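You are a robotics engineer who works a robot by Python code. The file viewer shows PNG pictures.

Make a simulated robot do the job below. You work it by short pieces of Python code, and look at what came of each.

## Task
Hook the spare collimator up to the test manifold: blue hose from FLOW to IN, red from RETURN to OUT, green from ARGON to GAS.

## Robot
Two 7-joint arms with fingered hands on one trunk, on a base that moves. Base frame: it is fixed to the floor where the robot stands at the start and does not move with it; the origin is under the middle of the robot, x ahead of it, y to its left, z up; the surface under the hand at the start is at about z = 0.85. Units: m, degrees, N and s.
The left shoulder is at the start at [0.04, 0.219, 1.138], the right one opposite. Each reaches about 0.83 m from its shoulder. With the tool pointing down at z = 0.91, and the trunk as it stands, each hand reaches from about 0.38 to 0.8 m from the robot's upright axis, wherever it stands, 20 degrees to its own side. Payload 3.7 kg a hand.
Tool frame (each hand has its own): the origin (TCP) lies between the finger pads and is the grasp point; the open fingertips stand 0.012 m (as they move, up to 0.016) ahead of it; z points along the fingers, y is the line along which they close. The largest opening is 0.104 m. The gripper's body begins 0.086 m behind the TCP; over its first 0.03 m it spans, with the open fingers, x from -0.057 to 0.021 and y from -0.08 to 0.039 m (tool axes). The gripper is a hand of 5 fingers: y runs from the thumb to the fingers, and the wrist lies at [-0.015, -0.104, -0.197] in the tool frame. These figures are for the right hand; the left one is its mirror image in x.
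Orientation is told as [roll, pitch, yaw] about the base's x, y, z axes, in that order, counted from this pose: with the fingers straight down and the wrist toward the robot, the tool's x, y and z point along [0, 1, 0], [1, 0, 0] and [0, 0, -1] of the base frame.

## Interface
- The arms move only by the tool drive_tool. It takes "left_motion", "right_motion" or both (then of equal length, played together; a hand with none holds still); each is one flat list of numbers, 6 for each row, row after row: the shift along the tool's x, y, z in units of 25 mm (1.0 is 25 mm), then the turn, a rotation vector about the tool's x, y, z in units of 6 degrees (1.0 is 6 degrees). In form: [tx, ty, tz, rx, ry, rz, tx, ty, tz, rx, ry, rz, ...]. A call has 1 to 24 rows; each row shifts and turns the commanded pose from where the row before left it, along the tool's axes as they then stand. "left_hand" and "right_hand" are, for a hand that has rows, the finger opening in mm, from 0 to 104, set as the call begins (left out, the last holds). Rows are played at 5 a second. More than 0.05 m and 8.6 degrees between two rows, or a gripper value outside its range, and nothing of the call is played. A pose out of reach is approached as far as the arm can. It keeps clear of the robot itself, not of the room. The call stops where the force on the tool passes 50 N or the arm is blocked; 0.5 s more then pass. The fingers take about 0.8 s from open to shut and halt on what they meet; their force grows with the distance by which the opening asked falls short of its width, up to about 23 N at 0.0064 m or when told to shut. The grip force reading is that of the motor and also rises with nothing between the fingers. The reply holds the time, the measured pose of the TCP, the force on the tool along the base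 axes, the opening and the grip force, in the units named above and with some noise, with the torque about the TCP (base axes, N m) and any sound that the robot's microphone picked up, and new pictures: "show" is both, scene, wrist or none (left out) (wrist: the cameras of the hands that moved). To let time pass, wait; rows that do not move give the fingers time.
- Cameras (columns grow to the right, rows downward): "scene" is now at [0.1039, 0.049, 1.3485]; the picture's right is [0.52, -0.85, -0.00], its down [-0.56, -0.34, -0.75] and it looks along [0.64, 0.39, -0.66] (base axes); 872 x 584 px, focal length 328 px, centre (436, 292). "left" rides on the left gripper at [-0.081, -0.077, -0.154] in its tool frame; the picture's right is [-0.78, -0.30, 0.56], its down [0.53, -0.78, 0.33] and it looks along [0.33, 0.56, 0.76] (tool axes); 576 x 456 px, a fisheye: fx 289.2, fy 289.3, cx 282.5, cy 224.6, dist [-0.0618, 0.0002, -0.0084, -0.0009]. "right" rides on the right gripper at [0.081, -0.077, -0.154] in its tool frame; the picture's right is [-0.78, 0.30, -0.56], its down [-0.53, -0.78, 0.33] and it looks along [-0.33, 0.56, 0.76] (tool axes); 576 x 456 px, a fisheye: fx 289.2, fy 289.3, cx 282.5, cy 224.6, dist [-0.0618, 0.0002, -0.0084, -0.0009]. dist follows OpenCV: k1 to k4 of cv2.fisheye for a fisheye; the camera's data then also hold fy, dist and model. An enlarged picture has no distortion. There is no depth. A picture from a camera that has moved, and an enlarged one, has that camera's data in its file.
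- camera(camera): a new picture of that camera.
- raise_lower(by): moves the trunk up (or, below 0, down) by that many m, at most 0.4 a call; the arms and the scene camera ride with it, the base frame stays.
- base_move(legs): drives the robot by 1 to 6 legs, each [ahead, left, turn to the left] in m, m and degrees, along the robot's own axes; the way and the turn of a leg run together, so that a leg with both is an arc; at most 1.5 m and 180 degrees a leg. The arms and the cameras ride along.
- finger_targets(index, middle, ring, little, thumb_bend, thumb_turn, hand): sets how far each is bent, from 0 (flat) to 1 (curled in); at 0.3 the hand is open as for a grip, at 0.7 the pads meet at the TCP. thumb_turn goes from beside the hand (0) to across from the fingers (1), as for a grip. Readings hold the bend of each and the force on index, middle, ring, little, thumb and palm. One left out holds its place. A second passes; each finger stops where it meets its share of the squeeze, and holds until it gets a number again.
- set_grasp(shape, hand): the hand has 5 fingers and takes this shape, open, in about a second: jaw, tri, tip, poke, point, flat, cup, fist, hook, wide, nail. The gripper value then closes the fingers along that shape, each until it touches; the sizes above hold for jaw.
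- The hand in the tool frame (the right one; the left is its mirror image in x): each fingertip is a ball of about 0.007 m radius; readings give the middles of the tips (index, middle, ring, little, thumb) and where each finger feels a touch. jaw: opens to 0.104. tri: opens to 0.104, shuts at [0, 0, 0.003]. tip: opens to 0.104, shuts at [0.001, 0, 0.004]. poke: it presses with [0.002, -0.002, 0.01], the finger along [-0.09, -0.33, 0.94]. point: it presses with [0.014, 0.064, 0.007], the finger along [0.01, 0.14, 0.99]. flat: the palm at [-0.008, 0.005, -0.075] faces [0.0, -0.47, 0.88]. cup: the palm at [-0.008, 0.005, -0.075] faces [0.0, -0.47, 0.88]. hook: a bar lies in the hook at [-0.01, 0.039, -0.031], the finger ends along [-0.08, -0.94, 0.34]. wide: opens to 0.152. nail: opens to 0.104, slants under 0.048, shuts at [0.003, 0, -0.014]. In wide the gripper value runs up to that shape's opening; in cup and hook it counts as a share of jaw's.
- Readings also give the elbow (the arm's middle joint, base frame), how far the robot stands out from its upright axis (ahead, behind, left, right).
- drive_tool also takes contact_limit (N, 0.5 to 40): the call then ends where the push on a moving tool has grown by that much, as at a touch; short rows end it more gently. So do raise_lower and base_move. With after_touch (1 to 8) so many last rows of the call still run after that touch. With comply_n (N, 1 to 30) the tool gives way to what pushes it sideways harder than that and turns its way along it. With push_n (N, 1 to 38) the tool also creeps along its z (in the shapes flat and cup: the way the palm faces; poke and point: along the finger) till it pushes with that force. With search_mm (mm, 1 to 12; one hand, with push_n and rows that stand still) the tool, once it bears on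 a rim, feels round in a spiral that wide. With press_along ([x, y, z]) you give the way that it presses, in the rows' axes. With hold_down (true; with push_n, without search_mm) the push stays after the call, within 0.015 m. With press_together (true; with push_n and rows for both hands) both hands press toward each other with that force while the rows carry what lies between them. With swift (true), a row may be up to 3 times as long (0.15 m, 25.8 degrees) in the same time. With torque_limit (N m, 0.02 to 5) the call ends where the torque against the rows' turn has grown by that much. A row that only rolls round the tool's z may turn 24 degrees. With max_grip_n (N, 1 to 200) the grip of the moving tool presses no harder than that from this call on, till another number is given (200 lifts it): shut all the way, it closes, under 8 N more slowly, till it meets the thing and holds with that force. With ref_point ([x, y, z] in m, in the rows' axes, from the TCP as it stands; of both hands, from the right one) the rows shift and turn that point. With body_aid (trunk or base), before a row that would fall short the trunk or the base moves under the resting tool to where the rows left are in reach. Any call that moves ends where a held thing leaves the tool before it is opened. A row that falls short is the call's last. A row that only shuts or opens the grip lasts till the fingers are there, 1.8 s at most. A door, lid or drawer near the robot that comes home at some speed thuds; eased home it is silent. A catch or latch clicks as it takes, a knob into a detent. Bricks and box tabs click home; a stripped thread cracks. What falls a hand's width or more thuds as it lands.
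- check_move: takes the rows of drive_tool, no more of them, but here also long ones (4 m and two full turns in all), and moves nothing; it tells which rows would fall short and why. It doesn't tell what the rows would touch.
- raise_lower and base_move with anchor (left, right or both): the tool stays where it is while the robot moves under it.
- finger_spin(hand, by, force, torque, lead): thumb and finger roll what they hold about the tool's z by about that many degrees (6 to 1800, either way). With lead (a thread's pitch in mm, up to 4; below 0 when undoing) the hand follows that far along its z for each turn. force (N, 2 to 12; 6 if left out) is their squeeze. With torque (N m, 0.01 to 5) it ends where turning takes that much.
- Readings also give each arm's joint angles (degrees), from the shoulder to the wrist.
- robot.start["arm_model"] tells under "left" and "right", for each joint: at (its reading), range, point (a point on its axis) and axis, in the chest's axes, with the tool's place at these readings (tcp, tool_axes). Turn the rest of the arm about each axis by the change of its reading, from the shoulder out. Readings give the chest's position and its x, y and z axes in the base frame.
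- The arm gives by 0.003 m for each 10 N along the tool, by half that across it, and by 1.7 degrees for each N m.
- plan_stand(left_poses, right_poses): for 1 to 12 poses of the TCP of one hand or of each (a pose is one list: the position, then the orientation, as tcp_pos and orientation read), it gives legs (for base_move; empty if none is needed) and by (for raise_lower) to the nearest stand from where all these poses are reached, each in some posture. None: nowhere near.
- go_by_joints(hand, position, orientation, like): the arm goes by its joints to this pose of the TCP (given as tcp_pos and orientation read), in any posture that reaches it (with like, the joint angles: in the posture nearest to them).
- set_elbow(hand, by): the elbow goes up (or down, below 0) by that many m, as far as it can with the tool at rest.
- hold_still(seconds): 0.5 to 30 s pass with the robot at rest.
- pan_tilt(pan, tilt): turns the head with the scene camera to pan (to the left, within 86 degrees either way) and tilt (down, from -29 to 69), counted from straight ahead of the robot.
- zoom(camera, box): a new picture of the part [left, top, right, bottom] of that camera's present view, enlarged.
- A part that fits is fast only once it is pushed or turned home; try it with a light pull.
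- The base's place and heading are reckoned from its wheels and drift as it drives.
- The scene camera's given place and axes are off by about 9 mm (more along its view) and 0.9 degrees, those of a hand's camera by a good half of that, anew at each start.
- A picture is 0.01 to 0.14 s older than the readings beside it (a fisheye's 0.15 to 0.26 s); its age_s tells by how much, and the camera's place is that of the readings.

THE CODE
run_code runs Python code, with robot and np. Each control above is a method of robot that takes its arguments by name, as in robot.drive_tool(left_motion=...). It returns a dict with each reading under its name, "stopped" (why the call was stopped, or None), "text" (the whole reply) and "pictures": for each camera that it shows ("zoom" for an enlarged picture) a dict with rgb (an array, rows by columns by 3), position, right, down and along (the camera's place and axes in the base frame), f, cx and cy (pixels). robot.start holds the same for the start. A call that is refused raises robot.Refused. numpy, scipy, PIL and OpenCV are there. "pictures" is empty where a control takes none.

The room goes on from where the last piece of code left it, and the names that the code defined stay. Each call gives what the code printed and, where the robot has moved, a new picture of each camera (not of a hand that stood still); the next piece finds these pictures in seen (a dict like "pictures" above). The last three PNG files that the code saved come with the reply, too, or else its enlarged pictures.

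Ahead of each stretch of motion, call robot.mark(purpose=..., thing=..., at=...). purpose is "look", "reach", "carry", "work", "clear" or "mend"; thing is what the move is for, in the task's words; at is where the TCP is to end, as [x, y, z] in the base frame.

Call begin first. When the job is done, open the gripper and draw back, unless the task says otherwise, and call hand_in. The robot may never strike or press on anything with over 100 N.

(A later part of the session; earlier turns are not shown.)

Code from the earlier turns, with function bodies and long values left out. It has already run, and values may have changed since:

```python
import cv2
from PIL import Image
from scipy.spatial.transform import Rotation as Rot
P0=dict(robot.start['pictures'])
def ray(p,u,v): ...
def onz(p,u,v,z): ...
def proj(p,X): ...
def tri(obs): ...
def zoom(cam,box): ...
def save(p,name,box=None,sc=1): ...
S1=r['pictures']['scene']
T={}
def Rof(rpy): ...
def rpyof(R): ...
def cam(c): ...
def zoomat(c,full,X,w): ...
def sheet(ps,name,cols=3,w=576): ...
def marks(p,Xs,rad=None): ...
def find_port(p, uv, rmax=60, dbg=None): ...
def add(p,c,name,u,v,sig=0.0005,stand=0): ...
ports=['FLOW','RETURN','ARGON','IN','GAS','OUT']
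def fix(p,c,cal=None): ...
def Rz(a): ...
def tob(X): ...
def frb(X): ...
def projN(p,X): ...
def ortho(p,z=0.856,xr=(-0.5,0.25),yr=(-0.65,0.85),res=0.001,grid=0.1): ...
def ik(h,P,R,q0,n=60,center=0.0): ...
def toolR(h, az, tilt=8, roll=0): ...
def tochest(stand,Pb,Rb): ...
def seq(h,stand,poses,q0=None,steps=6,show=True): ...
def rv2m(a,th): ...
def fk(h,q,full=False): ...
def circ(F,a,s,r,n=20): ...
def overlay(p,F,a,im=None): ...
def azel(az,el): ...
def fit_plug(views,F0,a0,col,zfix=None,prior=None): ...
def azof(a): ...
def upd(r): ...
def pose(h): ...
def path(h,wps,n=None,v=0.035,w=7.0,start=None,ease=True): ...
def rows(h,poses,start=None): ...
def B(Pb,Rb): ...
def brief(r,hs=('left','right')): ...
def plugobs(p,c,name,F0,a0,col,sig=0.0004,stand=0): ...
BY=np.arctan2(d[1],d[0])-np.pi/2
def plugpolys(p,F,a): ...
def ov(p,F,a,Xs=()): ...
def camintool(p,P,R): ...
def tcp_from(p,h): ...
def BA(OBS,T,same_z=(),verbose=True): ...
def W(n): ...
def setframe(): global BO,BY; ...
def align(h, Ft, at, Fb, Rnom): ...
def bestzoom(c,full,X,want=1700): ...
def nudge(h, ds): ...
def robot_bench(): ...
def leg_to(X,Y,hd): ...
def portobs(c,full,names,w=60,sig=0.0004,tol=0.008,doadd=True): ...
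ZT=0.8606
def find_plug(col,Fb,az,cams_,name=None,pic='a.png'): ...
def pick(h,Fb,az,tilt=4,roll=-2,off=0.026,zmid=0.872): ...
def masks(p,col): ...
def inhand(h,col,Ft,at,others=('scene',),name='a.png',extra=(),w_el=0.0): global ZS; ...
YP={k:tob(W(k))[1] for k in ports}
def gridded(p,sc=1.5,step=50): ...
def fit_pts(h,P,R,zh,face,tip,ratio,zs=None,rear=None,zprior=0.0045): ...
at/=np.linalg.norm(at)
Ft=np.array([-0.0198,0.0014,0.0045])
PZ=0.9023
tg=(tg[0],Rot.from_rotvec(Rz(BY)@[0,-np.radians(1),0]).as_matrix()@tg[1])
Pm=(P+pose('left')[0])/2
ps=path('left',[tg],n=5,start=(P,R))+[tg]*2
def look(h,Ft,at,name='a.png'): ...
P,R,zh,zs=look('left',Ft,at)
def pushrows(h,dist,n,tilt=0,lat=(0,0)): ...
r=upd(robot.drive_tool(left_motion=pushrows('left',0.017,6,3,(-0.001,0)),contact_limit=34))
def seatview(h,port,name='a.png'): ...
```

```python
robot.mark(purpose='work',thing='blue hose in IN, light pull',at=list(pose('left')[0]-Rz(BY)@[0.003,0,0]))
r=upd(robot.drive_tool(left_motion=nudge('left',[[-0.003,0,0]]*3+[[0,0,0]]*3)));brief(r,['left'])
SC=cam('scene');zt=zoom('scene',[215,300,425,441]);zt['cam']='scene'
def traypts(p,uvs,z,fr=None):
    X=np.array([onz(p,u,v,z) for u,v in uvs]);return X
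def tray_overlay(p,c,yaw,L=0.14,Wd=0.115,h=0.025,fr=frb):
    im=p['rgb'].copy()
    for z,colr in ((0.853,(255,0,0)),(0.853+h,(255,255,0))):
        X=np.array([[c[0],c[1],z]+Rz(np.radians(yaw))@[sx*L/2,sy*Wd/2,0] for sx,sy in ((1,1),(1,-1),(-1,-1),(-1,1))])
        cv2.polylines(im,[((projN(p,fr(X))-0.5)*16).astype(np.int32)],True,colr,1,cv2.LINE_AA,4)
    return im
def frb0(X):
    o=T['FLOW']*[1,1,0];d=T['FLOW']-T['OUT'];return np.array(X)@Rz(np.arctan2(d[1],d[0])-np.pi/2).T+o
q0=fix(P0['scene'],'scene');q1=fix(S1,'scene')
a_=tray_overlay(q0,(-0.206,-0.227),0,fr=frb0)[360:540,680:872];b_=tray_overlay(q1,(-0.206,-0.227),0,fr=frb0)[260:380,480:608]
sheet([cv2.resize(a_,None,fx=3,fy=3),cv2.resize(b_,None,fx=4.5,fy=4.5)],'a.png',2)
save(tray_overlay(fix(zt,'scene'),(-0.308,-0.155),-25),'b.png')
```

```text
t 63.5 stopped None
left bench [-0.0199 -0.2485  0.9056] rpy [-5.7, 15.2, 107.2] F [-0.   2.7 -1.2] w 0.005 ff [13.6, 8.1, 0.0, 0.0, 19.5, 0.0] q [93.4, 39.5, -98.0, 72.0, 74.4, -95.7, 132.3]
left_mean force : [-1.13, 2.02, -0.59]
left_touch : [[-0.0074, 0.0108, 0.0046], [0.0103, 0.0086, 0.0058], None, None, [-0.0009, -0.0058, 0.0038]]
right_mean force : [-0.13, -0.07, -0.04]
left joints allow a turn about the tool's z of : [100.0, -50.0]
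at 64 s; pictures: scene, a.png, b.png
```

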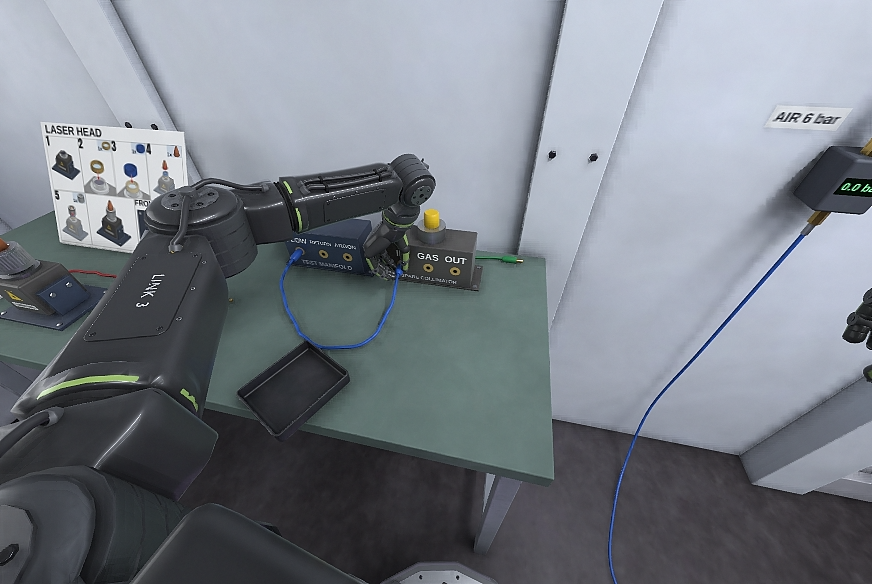

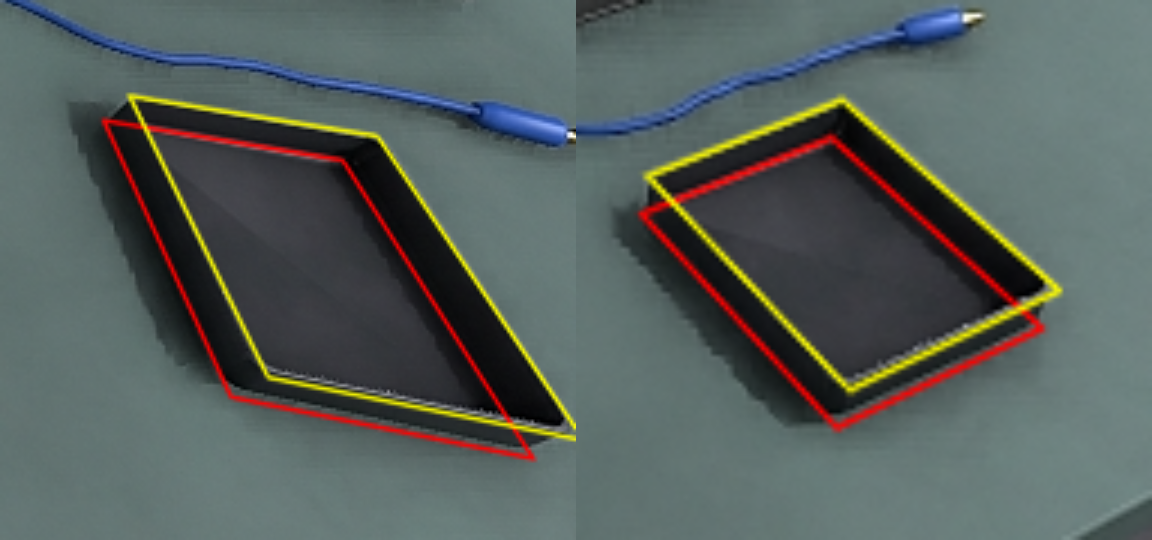

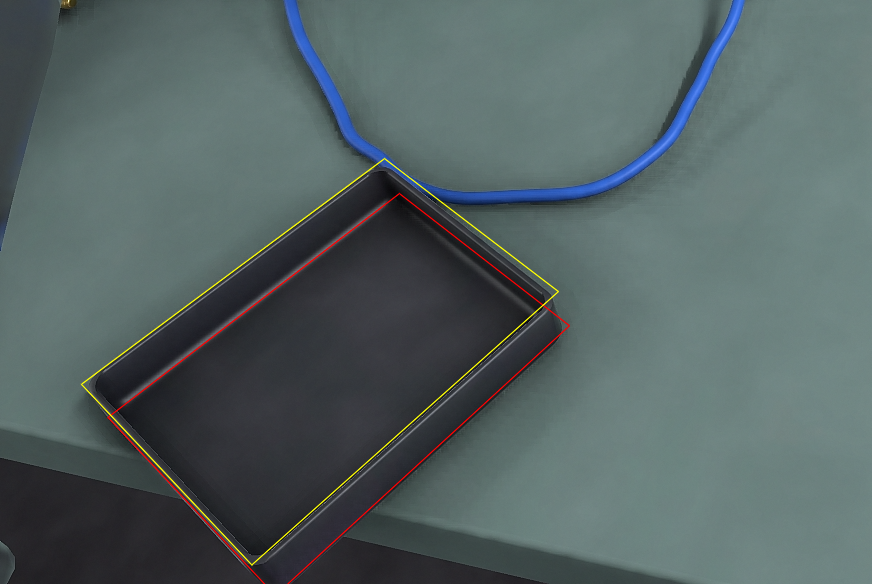

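```python
TRAY0=(-0.205,-0.228,0.0)
r=upd(robot.drive_tool(left_motion=nudge('left',[[-0.003,0,0]]+[[0,0,0]]*2)));brief(r,['left'])
assert 'heard' not in r
c=np.array([-0.310,-0.157,0]);yw=-25.5
Gt=c+Rz(np.radians(yw))@[0.0675,-0.010,0];Rt=toolR('left',yw-90,0,0)
P,R=pose('left');p0=tob(P);Rb=Rz(BY).T@R
ps=[(P+Rz(BY)@[0.002,0,0],R)]*2
ps+=path('left',[B(p0+Rb@[0,0,-0.04]+[-0.004,0,0],Rb),B([-0.13,-0.23,0.975],toolR('left',-50,2,6)),B([Gt[0],Gt[1],0.915],Rt)],start=ps[-1],v=0.04,w=7.8);ps+=[ps[-1]]*2
m=rows('left',ps);ck=robot.check_move(left_motion=m)['text'];print(len(ps),ck);assert ck.startswith('every')
robot.mark(purpose='mend',thing='tray shoved by the blue hose',at=list(frb([Gt[0],Gt[1],0.871])))
r=upd(robot.drive_tool(left_motion=m,left_hand=30));brief(r,['left'])
LC=cam('left');z=zoomat('left',LC,frb([Gt[0],Gt[1],0.87]),200)
im=tray_overlay(fix(z,'left'),c,yw,0.138,0.112,0.024);z2=dict(fix(z,'left'));z2['rgb']=im
save(marks(z2,[frb([Gt[0],Gt[1],0.877])]),'a.png',sc=1.5)
```

```text
t 64.2 stopped None
left bench [-0.0189 -0.2502  0.9064] rpy [-5.8, 15.1, 107.1] F [ 6.8  2.8 -1.9] w 0.0049 ff [14.0, 6.4, 0.0, 0.0, 18.8, 0.0] q [93.5, 40.0, -97.9, 73.1, 74.3, -95.9, 133.0]
left_mean force : [4.96, 4.22, -1.7]
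left_touch : [[-0.0072, 0.01, 0.0065], [0.0102, 0.008, 0.0062], None, None, [-0.0019, -0.0057, 0.0037]]
right_mean force : [-0.52, 0.08, -0.2]
left joints allow a turn about the tool's z of : [100.0, -50.0]
22 every row is in reach
left fingertips at the last pose, as now bent (base frame): [[0.48, -0.268, 0.911], [0.48, -0.249, 0.911], [0.476, -0.232, 0.916], [0.479, -0.219, 0.928], [0.457, -0.26, 0.913]]
t 68.8 stopped None
left bench [-0.2586 -0.1915  0.9163] rpy [-0.1, 0.1, -6.8] F [-0.3 -0.2  0.3] w 0.0294 ff [0.0, 0.1, 0.0, 0.0, 0.0, 0.1] q [97.4, 102.3, -100.3, 137.2, 73.1, -54.5, 23.3]
left_mean force : [-0.17, -0.49, -0.51]
right_mean force : [0.25, -0.19, 0.27]
left joints allow a turn about the tool's z of : [210.0, -20.0]
at 69 s; pictures: scene, left, a.png
```

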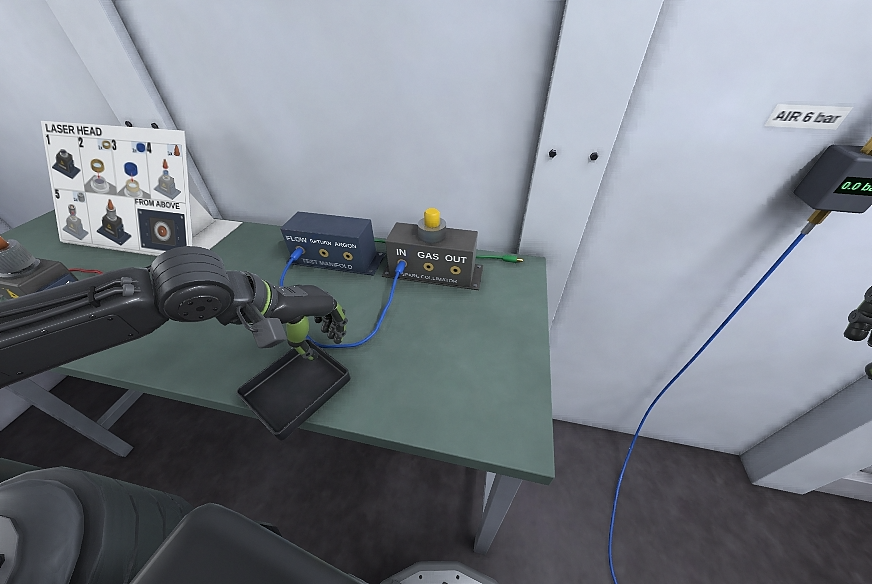

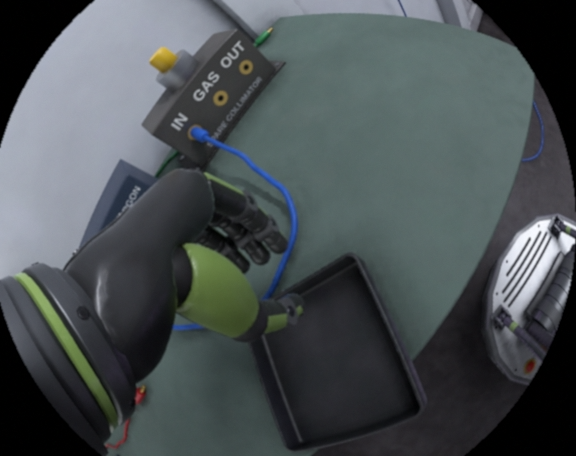

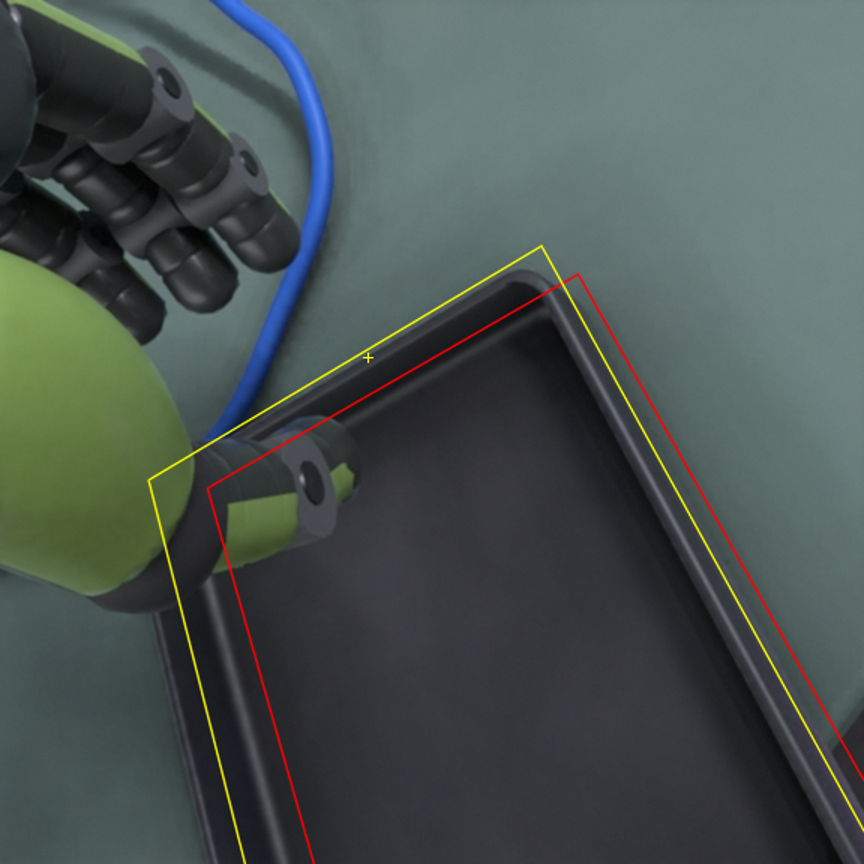

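```python
Gt=c+Rz(np.radians(yw))@[0.0655,-0.010,0]
P,R=pose('left');ps=path('left',[B([Gt[0],Gt[1],0.872],Rt)],n=4)
r=upd(robot.drive_tool(left_motion=rows('left',ps)));brief(r,['left']);print(Gt)
assert np.linalg.norm(tob(r['left_tcp_pos'])[:2]-Gt[:2])<0.006 and max(r['left_finger forces'])<1
r=upd(robot.drive_tool(left_motion=[0]*12,left_hand=0,max_grip_n=10));brief(r,['left']);print(r['left_fingertips'])
```

```text
t 70.0 stopped None
left bench [-0.2551 -0.1957  0.8711] rpy [-0.1, 0.1, -6.8] F [-0.5 -0.  -0.5] w 0.0294 ff [0.1, 0.0, 0.1, 0.1, 0.0, 0.0] q [91.2, 99.5, -107.6, 135.2, 60.6, -44.9, 29.4]
left joints allow a turn about the tool's z of : [210.0, -120.0]
[-0.2552 -0.1942  0.    ]
t 71.9 stopped None
left bench [-0.255  -0.1956  0.8712] rpy [-0.1, 0.0, -6.8] F [ 0.4  0.3 -0.1] w 0.0 ff [6.2, 2.3, 1.1, 0.1, 9.4, 0.2] q [91.2, 99.6, -107.6, 135.3, 60.6, -44.9, 29.4]
left_mean force : [0.15, -0.08, 0.2]
left_touch : [[-0.006, 0.0024, 0.0044], [0.0111, -0.0013, 0.0038], [0.0252, -0.0042, 0.0012], None, [-0.0002, -0.0015, 0.003]]
right_mean force : [0.22, 0.06, -0.03]
left joints allow a turn about the tool's z of : [210.0, -120.0]
[[-0.0048, 0.0067, 0.0055], [0.012, 0.0046, 0.0038], [0.0272, 0.0015, 0.0009], [0.0424, 0.0018, -0.013], [-0.0019, -0.0064, 0.003]]
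at 72 s; pictures: scene, left
```

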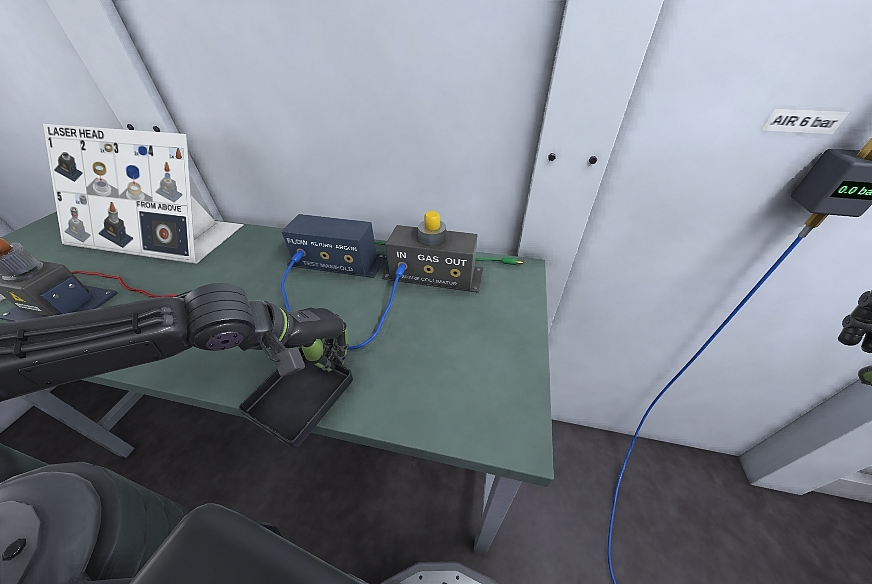

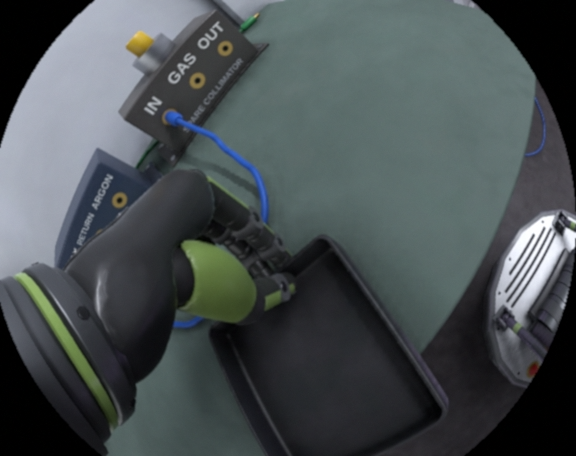

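```python
P,R=pose('left');z=P[2]+0.0005
ps=path('left',[B([-0.245,-0.28,z],toolR('left',-109,0,0)),B([-0.215,-0.39,z],toolR('left',-103,0,0)),B([-0.19,-0.48,z],toolR('left',-100,0,0))],v=0.028)
m=rows('left',ps);ck=robot.check_move(left_motion=m)['text'];print(len(ps),ck);assert ck.startswith('every')
robot.mark(purpose='mend',thing='tray, slid clear of the edge and the hoses',at=list(ps[-1][0]))
r=upd(robot.drive_tool(left_motion=m));brief(r,['left'])
SC=cam('scene');save(ortho(fix(SC,'scene'),xr=(-0.45,0.2),yr=(-0.62,0.4),res=0.0008,grid=0.1),'b.png')
res=find_plug('red',(-0.147,0.108),-89,('scene',))
```

```text
12 every row is in reach
left fingertips at the last pose, as now bent (base frame): [[0.632, -0.513, 0.866], [0.626, -0.497, 0.867], [0.622, -0.482, 0.87], [0.62, -0.467, 0.884], [0.618, -0.511, 0.868]]
t 75.5 stopped None
left bench [-0.1896 -0.4799  0.8718] rpy [0.0, 0.1, 8.4] F [ 0.3  0.8 -0.8] w 0.0 ff [6.8, 2.0, 1.6, 0.0, 10.2, 0.0] q [90.0, 31.7, -103.4, 119.3, 45.6, -79.1, 95.1]
left_touch : [[-0.0067, 0.0018, 0.0038], [0.0101, -0.0009, 0.0041], [0.0263, -0.0041, 0.0004], None, [0.0002, -0.0029, 0.0035]]
left joints allow a turn about the tool's z of : [230.0, -90.0]
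scene 1959 [-0.1084  0.0718  0.8606] [92.1  0. ]
at 76 s; pictures: scene, left, b.png, a.png
```

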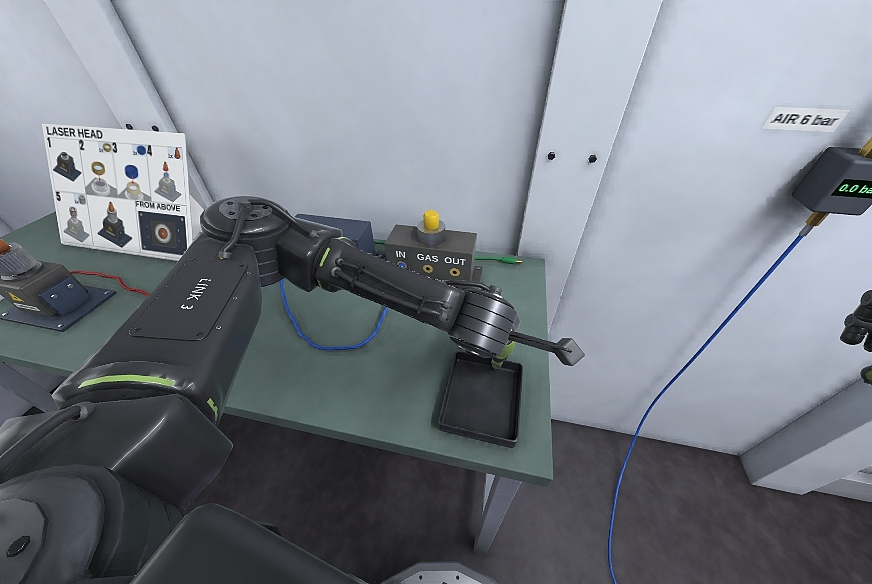

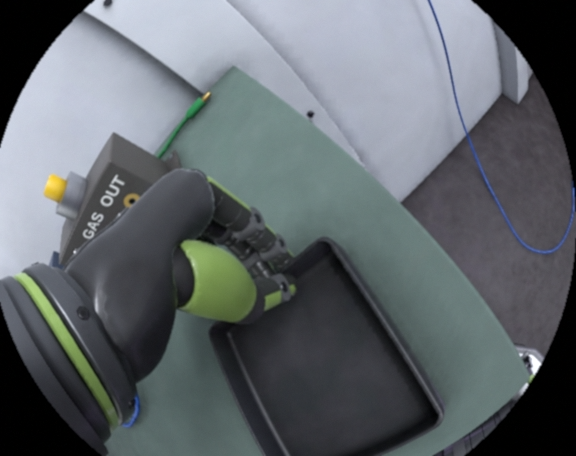

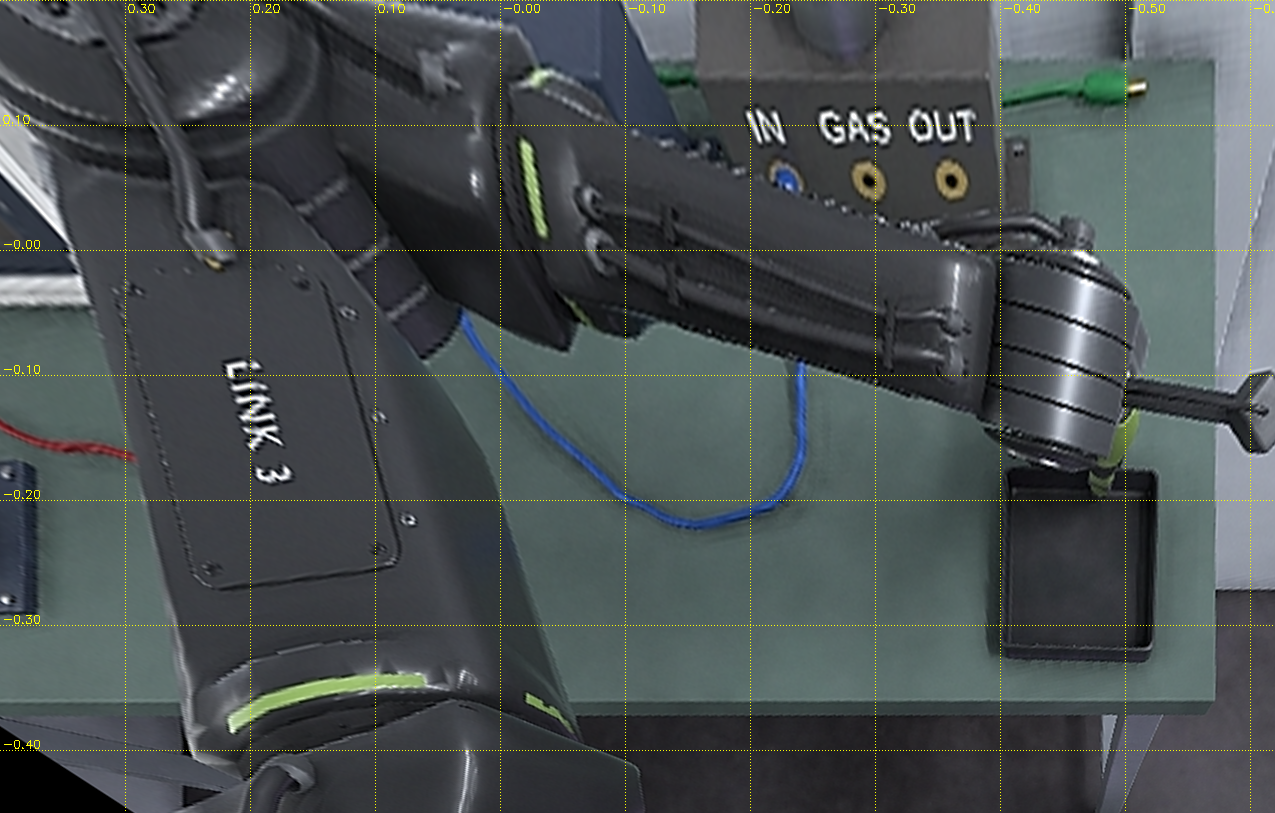

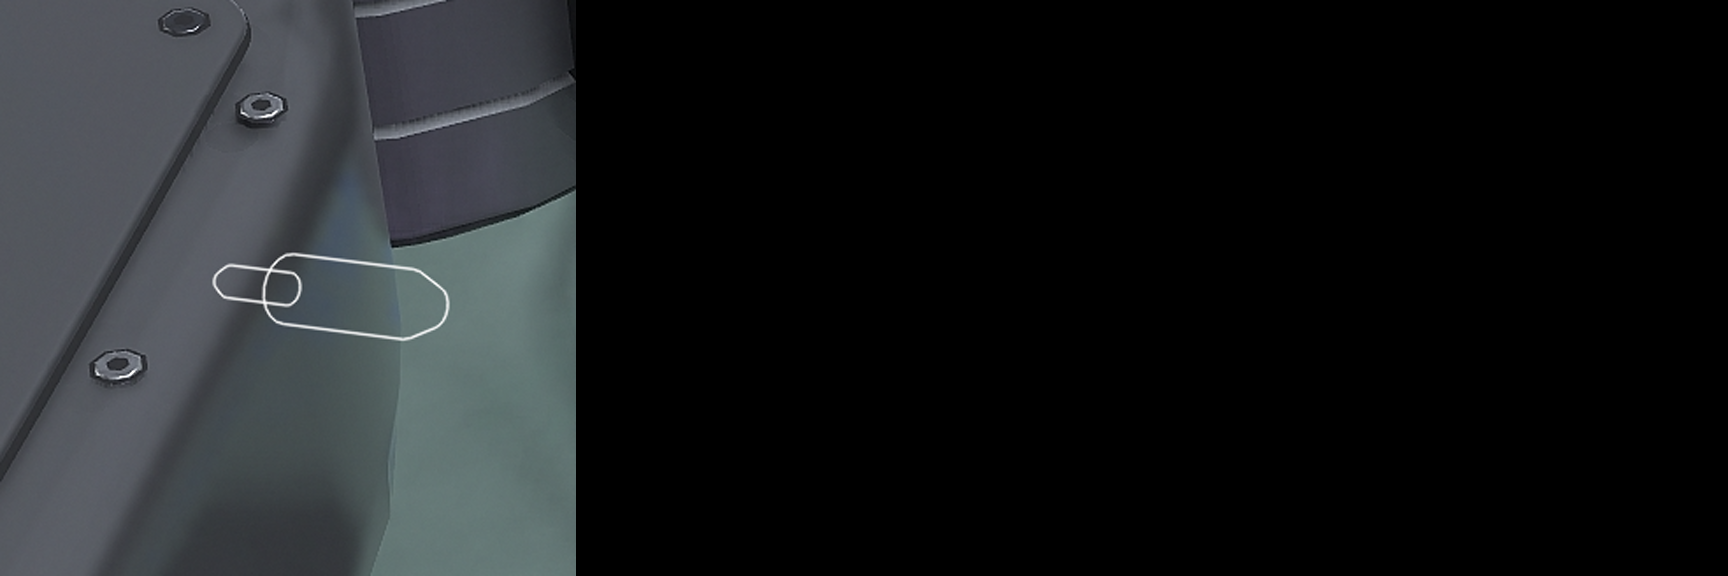

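```python
Fb=tob(W('rRF'));az=-89.2;G=Fb-0.020*azel(az,0);print(Fb)
P,R=pose('left');p0=tob(P)
ps=[(P,R)]+path('left',[B(p0+[0,0.003,0.045],toolR('left',-99,0,0)),B([-0.16,-0.18,0.985],toolR('left',-94,2,-1)),B([G[0],G[1]-0.03,0.94],toolR('left',az,4,-2)),B([G[0],G[1],0.91],toolR('left',az,4,-2))],v=0.044);ps+=[ps[-1]]*2
m=rows('left',ps);ck=robot.check_move(left_motion=m)['text'];print(len(ps),ck);assert ck.startswith('every')
robot.mark(purpose='reach',thing='red hose, right plug',at=list(frb([G[0],G[1],0.863])))
r=upd(robot.drive_tool(left_motion=m,left_hand=32,max_grip_n=200));brief(r,['left'])
res=find_plug('red',Fb,az,('left','scene'))
```

```text
[-0.1468  0.1086  0.8602]
Traceback (most recent call last):
  File "code55", line 5, in <module>
    m=rows('left',ps);ck=robot.check_move(left_motion=m)['text'];print(len(ps),ck);assert ck.startswith('every')
  File "code12", line 74, in rows
    assert np.linalg.norm(t)<0.0499 and np.linalg.norm(w)<8.59,(np.linalg.norm(t),np.linalg.norm(w))
           ^^^^^^^^^^^^^^^^^^^^^^^^^^^^^^^^^^^^^^^^^^^^^^^^^^^
AssertionError: (np.float64(0.053372253134513346), np.float64(0.7732713733425919))
at 76 s; pictures: none, as the robot has not moved
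```

```python
ps=[(P,R)]+path('left',[B(p0+[0,0.003,0.045],toolR('left',-99,0,0)),B([-0.16,-0.18,0.985],toolR('left',-94,2,-1)),B([G[0],G[1]-0.03,0.94],toolR('left',az,4,-2)),B([G[0],G[1],0.91],toolR('left',az,4,-2))],v=0.039);ps+=[ps[-1]]*2
m=rows('left',ps);ck=robot.check_move(left_motion=m)['text'];print(len(ps),ck);assert ck.startswith('every')
robot.mark(purpose='reach',thing='red hose, right plug',at=list(frb([G[0],G[1],0.863])))
r=upd(robot.drive_tool(left_motion=m,left_hand=32,max_grip_n=200));brief(r,['left'])
res=find_plug('red',Fb,az,('left','scene'))
```

```text
22 every row is in reach
left fingertips at the last pose, as now bent (base frame): [[0.472, 0.075, 0.907], [0.464, 0.091, 0.906], [0.457, 0.105, 0.908], [0.451, 0.12, 0.92], [0.457, 0.075, 0.907]]
t 82.0 stopped None
left bench [-0.151   0.1272  0.9094] rpy [-3.9, -2.4, 19.7] F [-0.  -0.3  1.1] w 0.0311 ff [0.0, 0.1, 0.0, 0.0, 0.0, 0.0] q [90.5, 96.8, -96.4, 71.9, 108.4, -47.8, -20.6]
left_mean force : [0.09, 0.08, -0.3]
right_mean force : [0.14, 0.06, 0.02]
left joints allow a turn about the tool's z of : [50.0, -150.0]
left 1576 [-0.1458  0.1079  0.8606] [-89.7   0. ]
scene 1959 [-0.1473  0.1064  0.8606] [-89.6   0. ]
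at 82 s; pictures: scene, left, a.png
```

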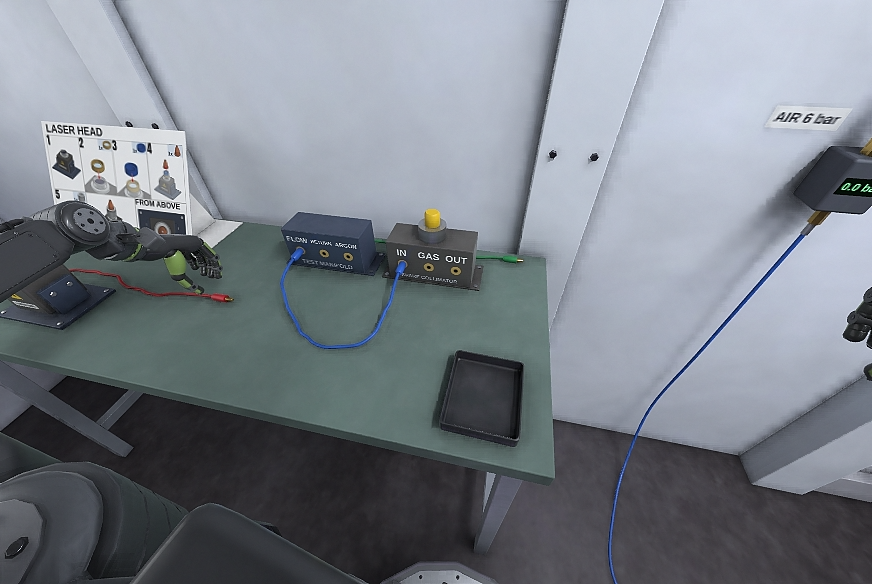

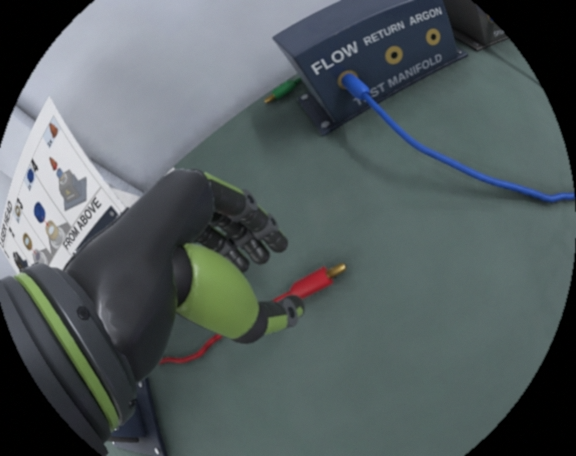

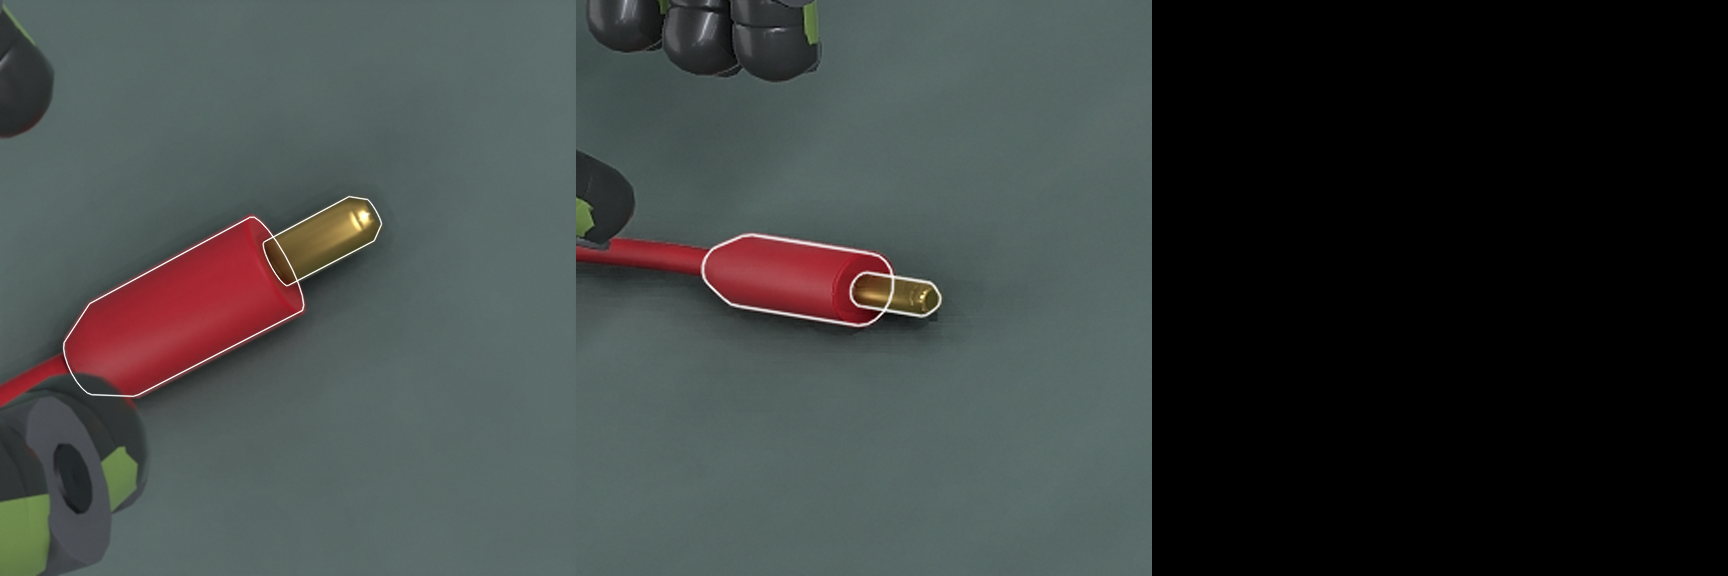

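```python
Fb=0.6*res[0][0]+0.4*res[1][0];az=-89.6
r=pick('left',Fb,az,off=0.020,zmid=0.870)
def plug_in_tool(h,col,Fb,az):
    HC=cam(h);P,R=tcp_from(HC,h);F=frb([Fb[0],Fb[1],ZT]);z=bestzoom(h,HC,F,1400)
    Ff,af=fit_plug([fix(z,h)],F,Rz(BY)@azel(az,0),col,zfix=ZT);print('plug in tool',R.T@(Ff-P),R.T@af);return R.T@(Ff-P),R.T@af
Ft,at=plug_in_tool('left','red',Fb,az)
assert abs(abs(Ft[0])-0.020)<0.002 and abs(Ft[1])<0.004
r=upd(robot.drive_tool(left_motion=nudge('left',[[0,0,-0.0005]]+[[0,0,0]]*5),left_hand=0));brief(r,['left']);print(r['left_fingertips'],r['left_gripper_force'])
P,R,zh,zs=look('left',Ft*[1,0,1],at)
```

```text
t 84.7 stopped stopped in row 5 (left hand): the force on the tool changed by as much as was asked; the commanded pose now lies on the row's line, as far along as the tool got
left bench [-0.1474  0.1274  0.862 ] rpy [-4.2, -1.6, 19.7] F [ 0.4 -0.4  1.5] w 0.0316 ff [0.0, 0.1, 0.1, 0.1, 1.5, 0.0] q [86.3, 94.2, -102.2, 68.9, 116.4, -40.2, -25.9]
left_touch : [None, None, None, None, [0.0007, -0.027, 0.0122]]
left joints allow a turn about the tool's z of : [40.0, -150.0]
stopped in row 5 (left hand) : the force on the tool changed by as much as was asked; the commanded pose now lies on the row's line, as far along as the tool got
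aim [-0.1465  0.1273  0.8606]
plug in tool [-0.018   0.001   0.0009] [-0.9975 -0.0106  0.0701]
Traceback (most recent call last):
  File "code57", line 8, in <module>
    assert abs(abs(Ft[0])-0.020)<0.002 and abs(Ft[1])<0.004
           ^^^^^^^^^^^^^^^^^^^^^^^^^^^^^^^^^^^^^^^^^^^^^^^^
AssertionError
at 85 s; pictures: scene, left, 358_zoom.png
```

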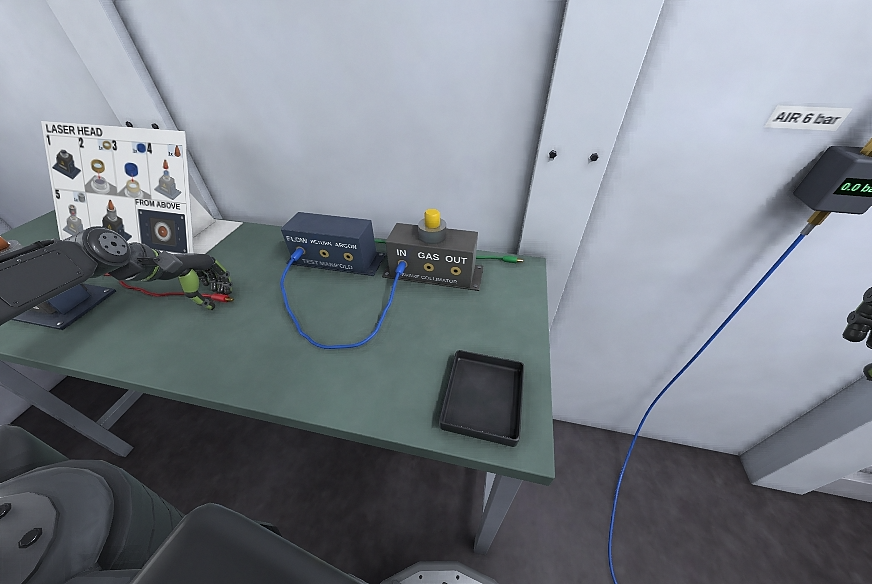

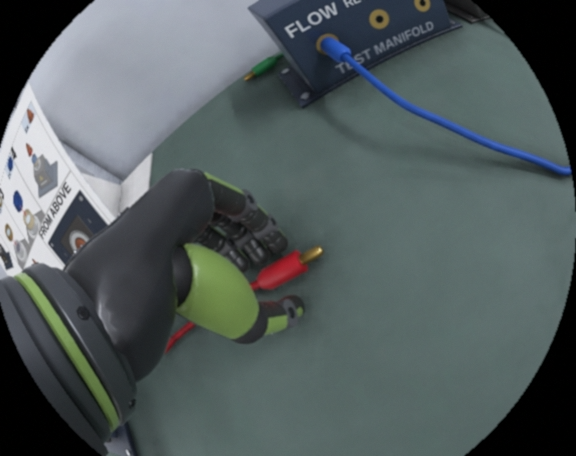

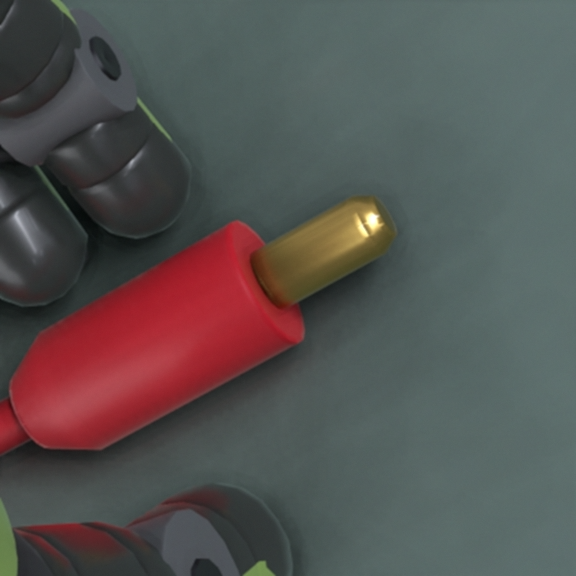

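```python
a=azel(az,0)
r=upd(robot.drive_tool(left_motion=nudge('left',[-0.0027*a+[0.001,0,0]])))
r=upd(robot.drive_tool(left_motion=[0]*36,left_hand=0));brief(r,['left']);print(r['left_fingertips'],r['left_gripper_force'])
Ft=np.array([-0.0198,0.0014,0.0045]);at=np.array([-0.9997,0.008,0.02])
P,R,zh,zs=look('left',Ft,at)
```

```text
t 87.3 stopped None
left bench [-0.1484  0.1304  0.8625] rpy [-4.0, -1.8, 19.7] F [ 0.  -1.2  3.1] w 0.0031 ff [13.5, 7.0, 0.0, 0.0, 23.2, 0.0] q [86.4, 94.0, -102.2, 68.0, 117.3, -40.4, -27.0]
left_mean force : [0.02, 0.04, 2.03]
left_touch : [[-0.0086, 0.0053, 0.0052], [0.0101, 0.0043, 0.0052], None, None, [-0.0003, -0.0105, 0.0035]]
right_mean force : [-0.05, -0.03, -0.02]
left joints allow a turn about the tool's z of : [40.0, -150.0]
[[-0.0085, 0.0084, 0.0048], [0.0114, 0.0097, 0.0052], [0.0279, 0.0046, -0.0005], [0.0427, 0.0032, -0.0113], [0.0007, -0.0142, 0.0034]] 23.2
TCP cam [-0.1486  0.1305  0.8633] read [-0.1484  0.1304  0.8625] front [-0.1467  0.1105  0.8602] tip [-0.1464  0.0945  0.861 ] [-88.7   2.8]
at 87 s; pictures: scene, left, a.png
```

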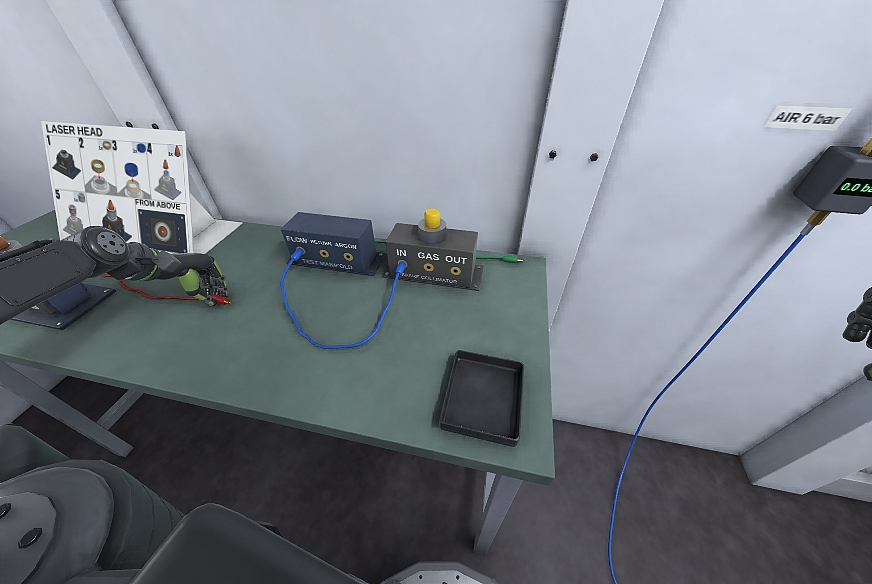

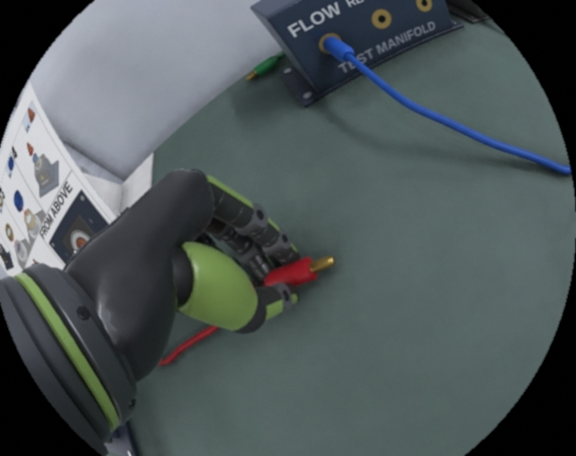

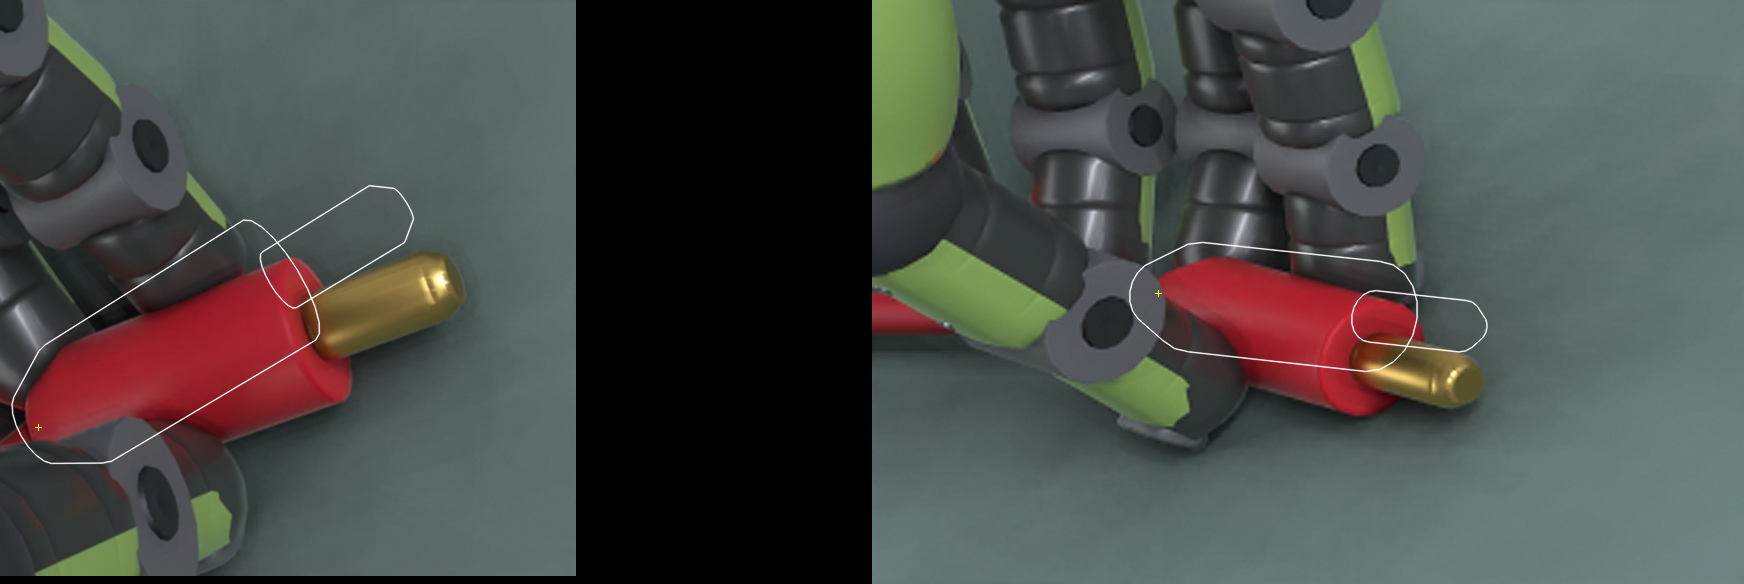

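```python
Ft,at=fit_pts('left',P,R,zh,(318,330),(455,283),0.36,None,None)
qs=fix(zs,'scene');Xt,e=tri([(fix(zh,'left'),455,283),(qs,1467-872,381)]);Xf,e2=tri([(fix(zh,'left'),318,330),(qs,1372-872,359)])
print(R.T@(Xf-P),R.T@(Xt-Xf)/np.linalg.norm(Xt-Xf),np.linalg.norm(Xt-Xf),e,e2)
Ft_r,at_r=Ft.copy(),at.copy()
tg=align('left',Ft,at,[-0.033,YP['OUT'],PZ],toolR('left',12,4,20));p0=tob(P)
print(rpyof(Rz(BY).T@tg[1]),tob(tg[0]))
ps=path('left',[B(p0+[0.002,-0.02,0.05],toolR('left',-88,4,0)),B([-0.135,-0.12,0.965],toolR('left',-68,4,6)),B([-0.115,-0.31,0.95],toolR('left',-22,4,14)),B([-0.082,-0.365,0.915],toolR('left',8,4,19)),tg],v=0.036,w=7.4,start=(P,R));ps+=[ps[-1]]*2
m=rows('left',ps,start=(P,R));print(len(ps));ck=robot.check_move(left_motion=m[:144])['text'];print(ck)
```

```text
in tool [-0.0213 -0.0055  0.0055] [-0.9807 -0.1923  0.0339] bench [-0.1536  0.1088  0.8591] tip [-0.1564  0.0931  0.8595] [-100.2    1.6] res [ 0.   0.   0.   0.1 -0.2 -0.1  0.1  0.1]
[-0.0204 -0.0035  0.0084] [-0.9879 -0.1528  0.028 ] 0.01633528320048576 [0.0013, 0.0013] [0.0007, 0.0007]
[  1.8541  18.8392 101.7258] [-0.0551 -0.3669  0.9063]
23
every row is in reach
left fingertips at the last pose, as now bent (base frame): [[0.718, -0.349, 0.899], [0.701, -0.357, 0.901], [0.688, -0.369, 0.907], [0.674, -0.374, 0.919], [0.721, -0.371, 0.909]]
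at 87 s; pictures: scene
```

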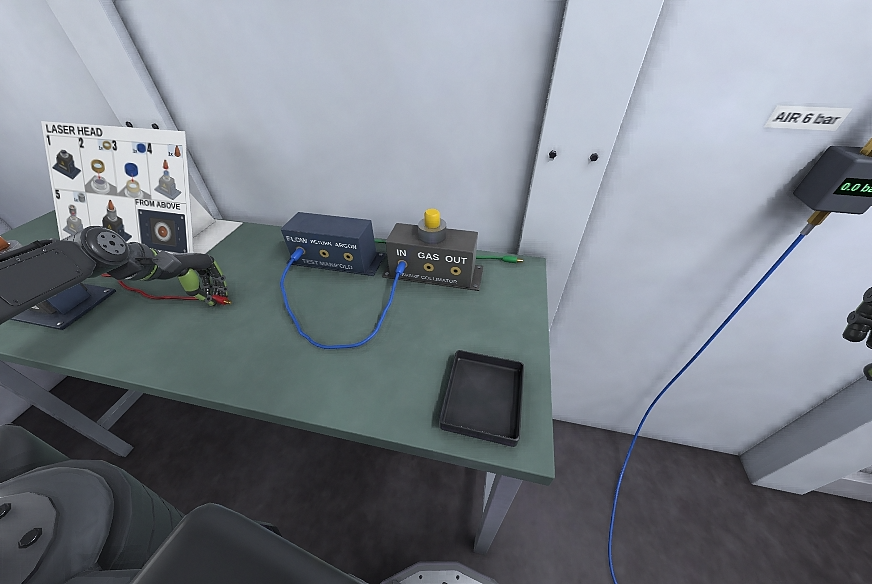

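```python
robot.mark(purpose='carry',thing='red hose to OUT',at=list(tg[0]))
r=upd(robot.drive_tool(left_motion=m));brief(r,['left']);print(r['left_fingertips'],r['left_gripper_force'])
P,R,zh,zs=look('left',Ft,at)
Image.fromarray(cv2.resize(zh['rgb'],None,fx=2,fy=2,interpolation=cv2.INTER_CUBIC)).save('b.png')
```

```text
t 92.8 stopped None
left bench [-0.0538 -0.3686  0.909 ] rpy [1.5, 19.0, 119.8] F [ 0.3 -0.2 -0.2] w 0.0032 ff [13.3, 8.3, 0.0, 0.1, 22.5, 0.1] q [89.2, 25.8, -89.2, 66.5, 81.4, -106.3, 149.2]
left_mean force : [0.23, 0.24, -0.25]
left_touch : [[-0.0074, 0.007, 0.0059], [0.0089, 0.0044, 0.0047], None, None, [0.0001, -0.008, 0.0041]]
right_mean force : [0.09, 0.05, 0.17]
left joints allow a turn about the tool's z of : [130.0, -50.0]
[[-0.0082, 0.01, 0.0049], [0.0113, 0.01, 0.005], [0.0279, 0.0046, -0.0005], [0.0427, 0.0032, -0.0113], [0.0007, -0.0142, 0.0034]] 23.1
TCP cam [-0.0549 -0.3674  0.9084] read [-0.0538 -0.3686  0.909 ] front [-0.0327 -0.3704  0.9045] tip [-0.0167 -0.3706  0.9045] [-0.6  0.3]
at 93 s; pictures: scene, left, a.png, b.png
```

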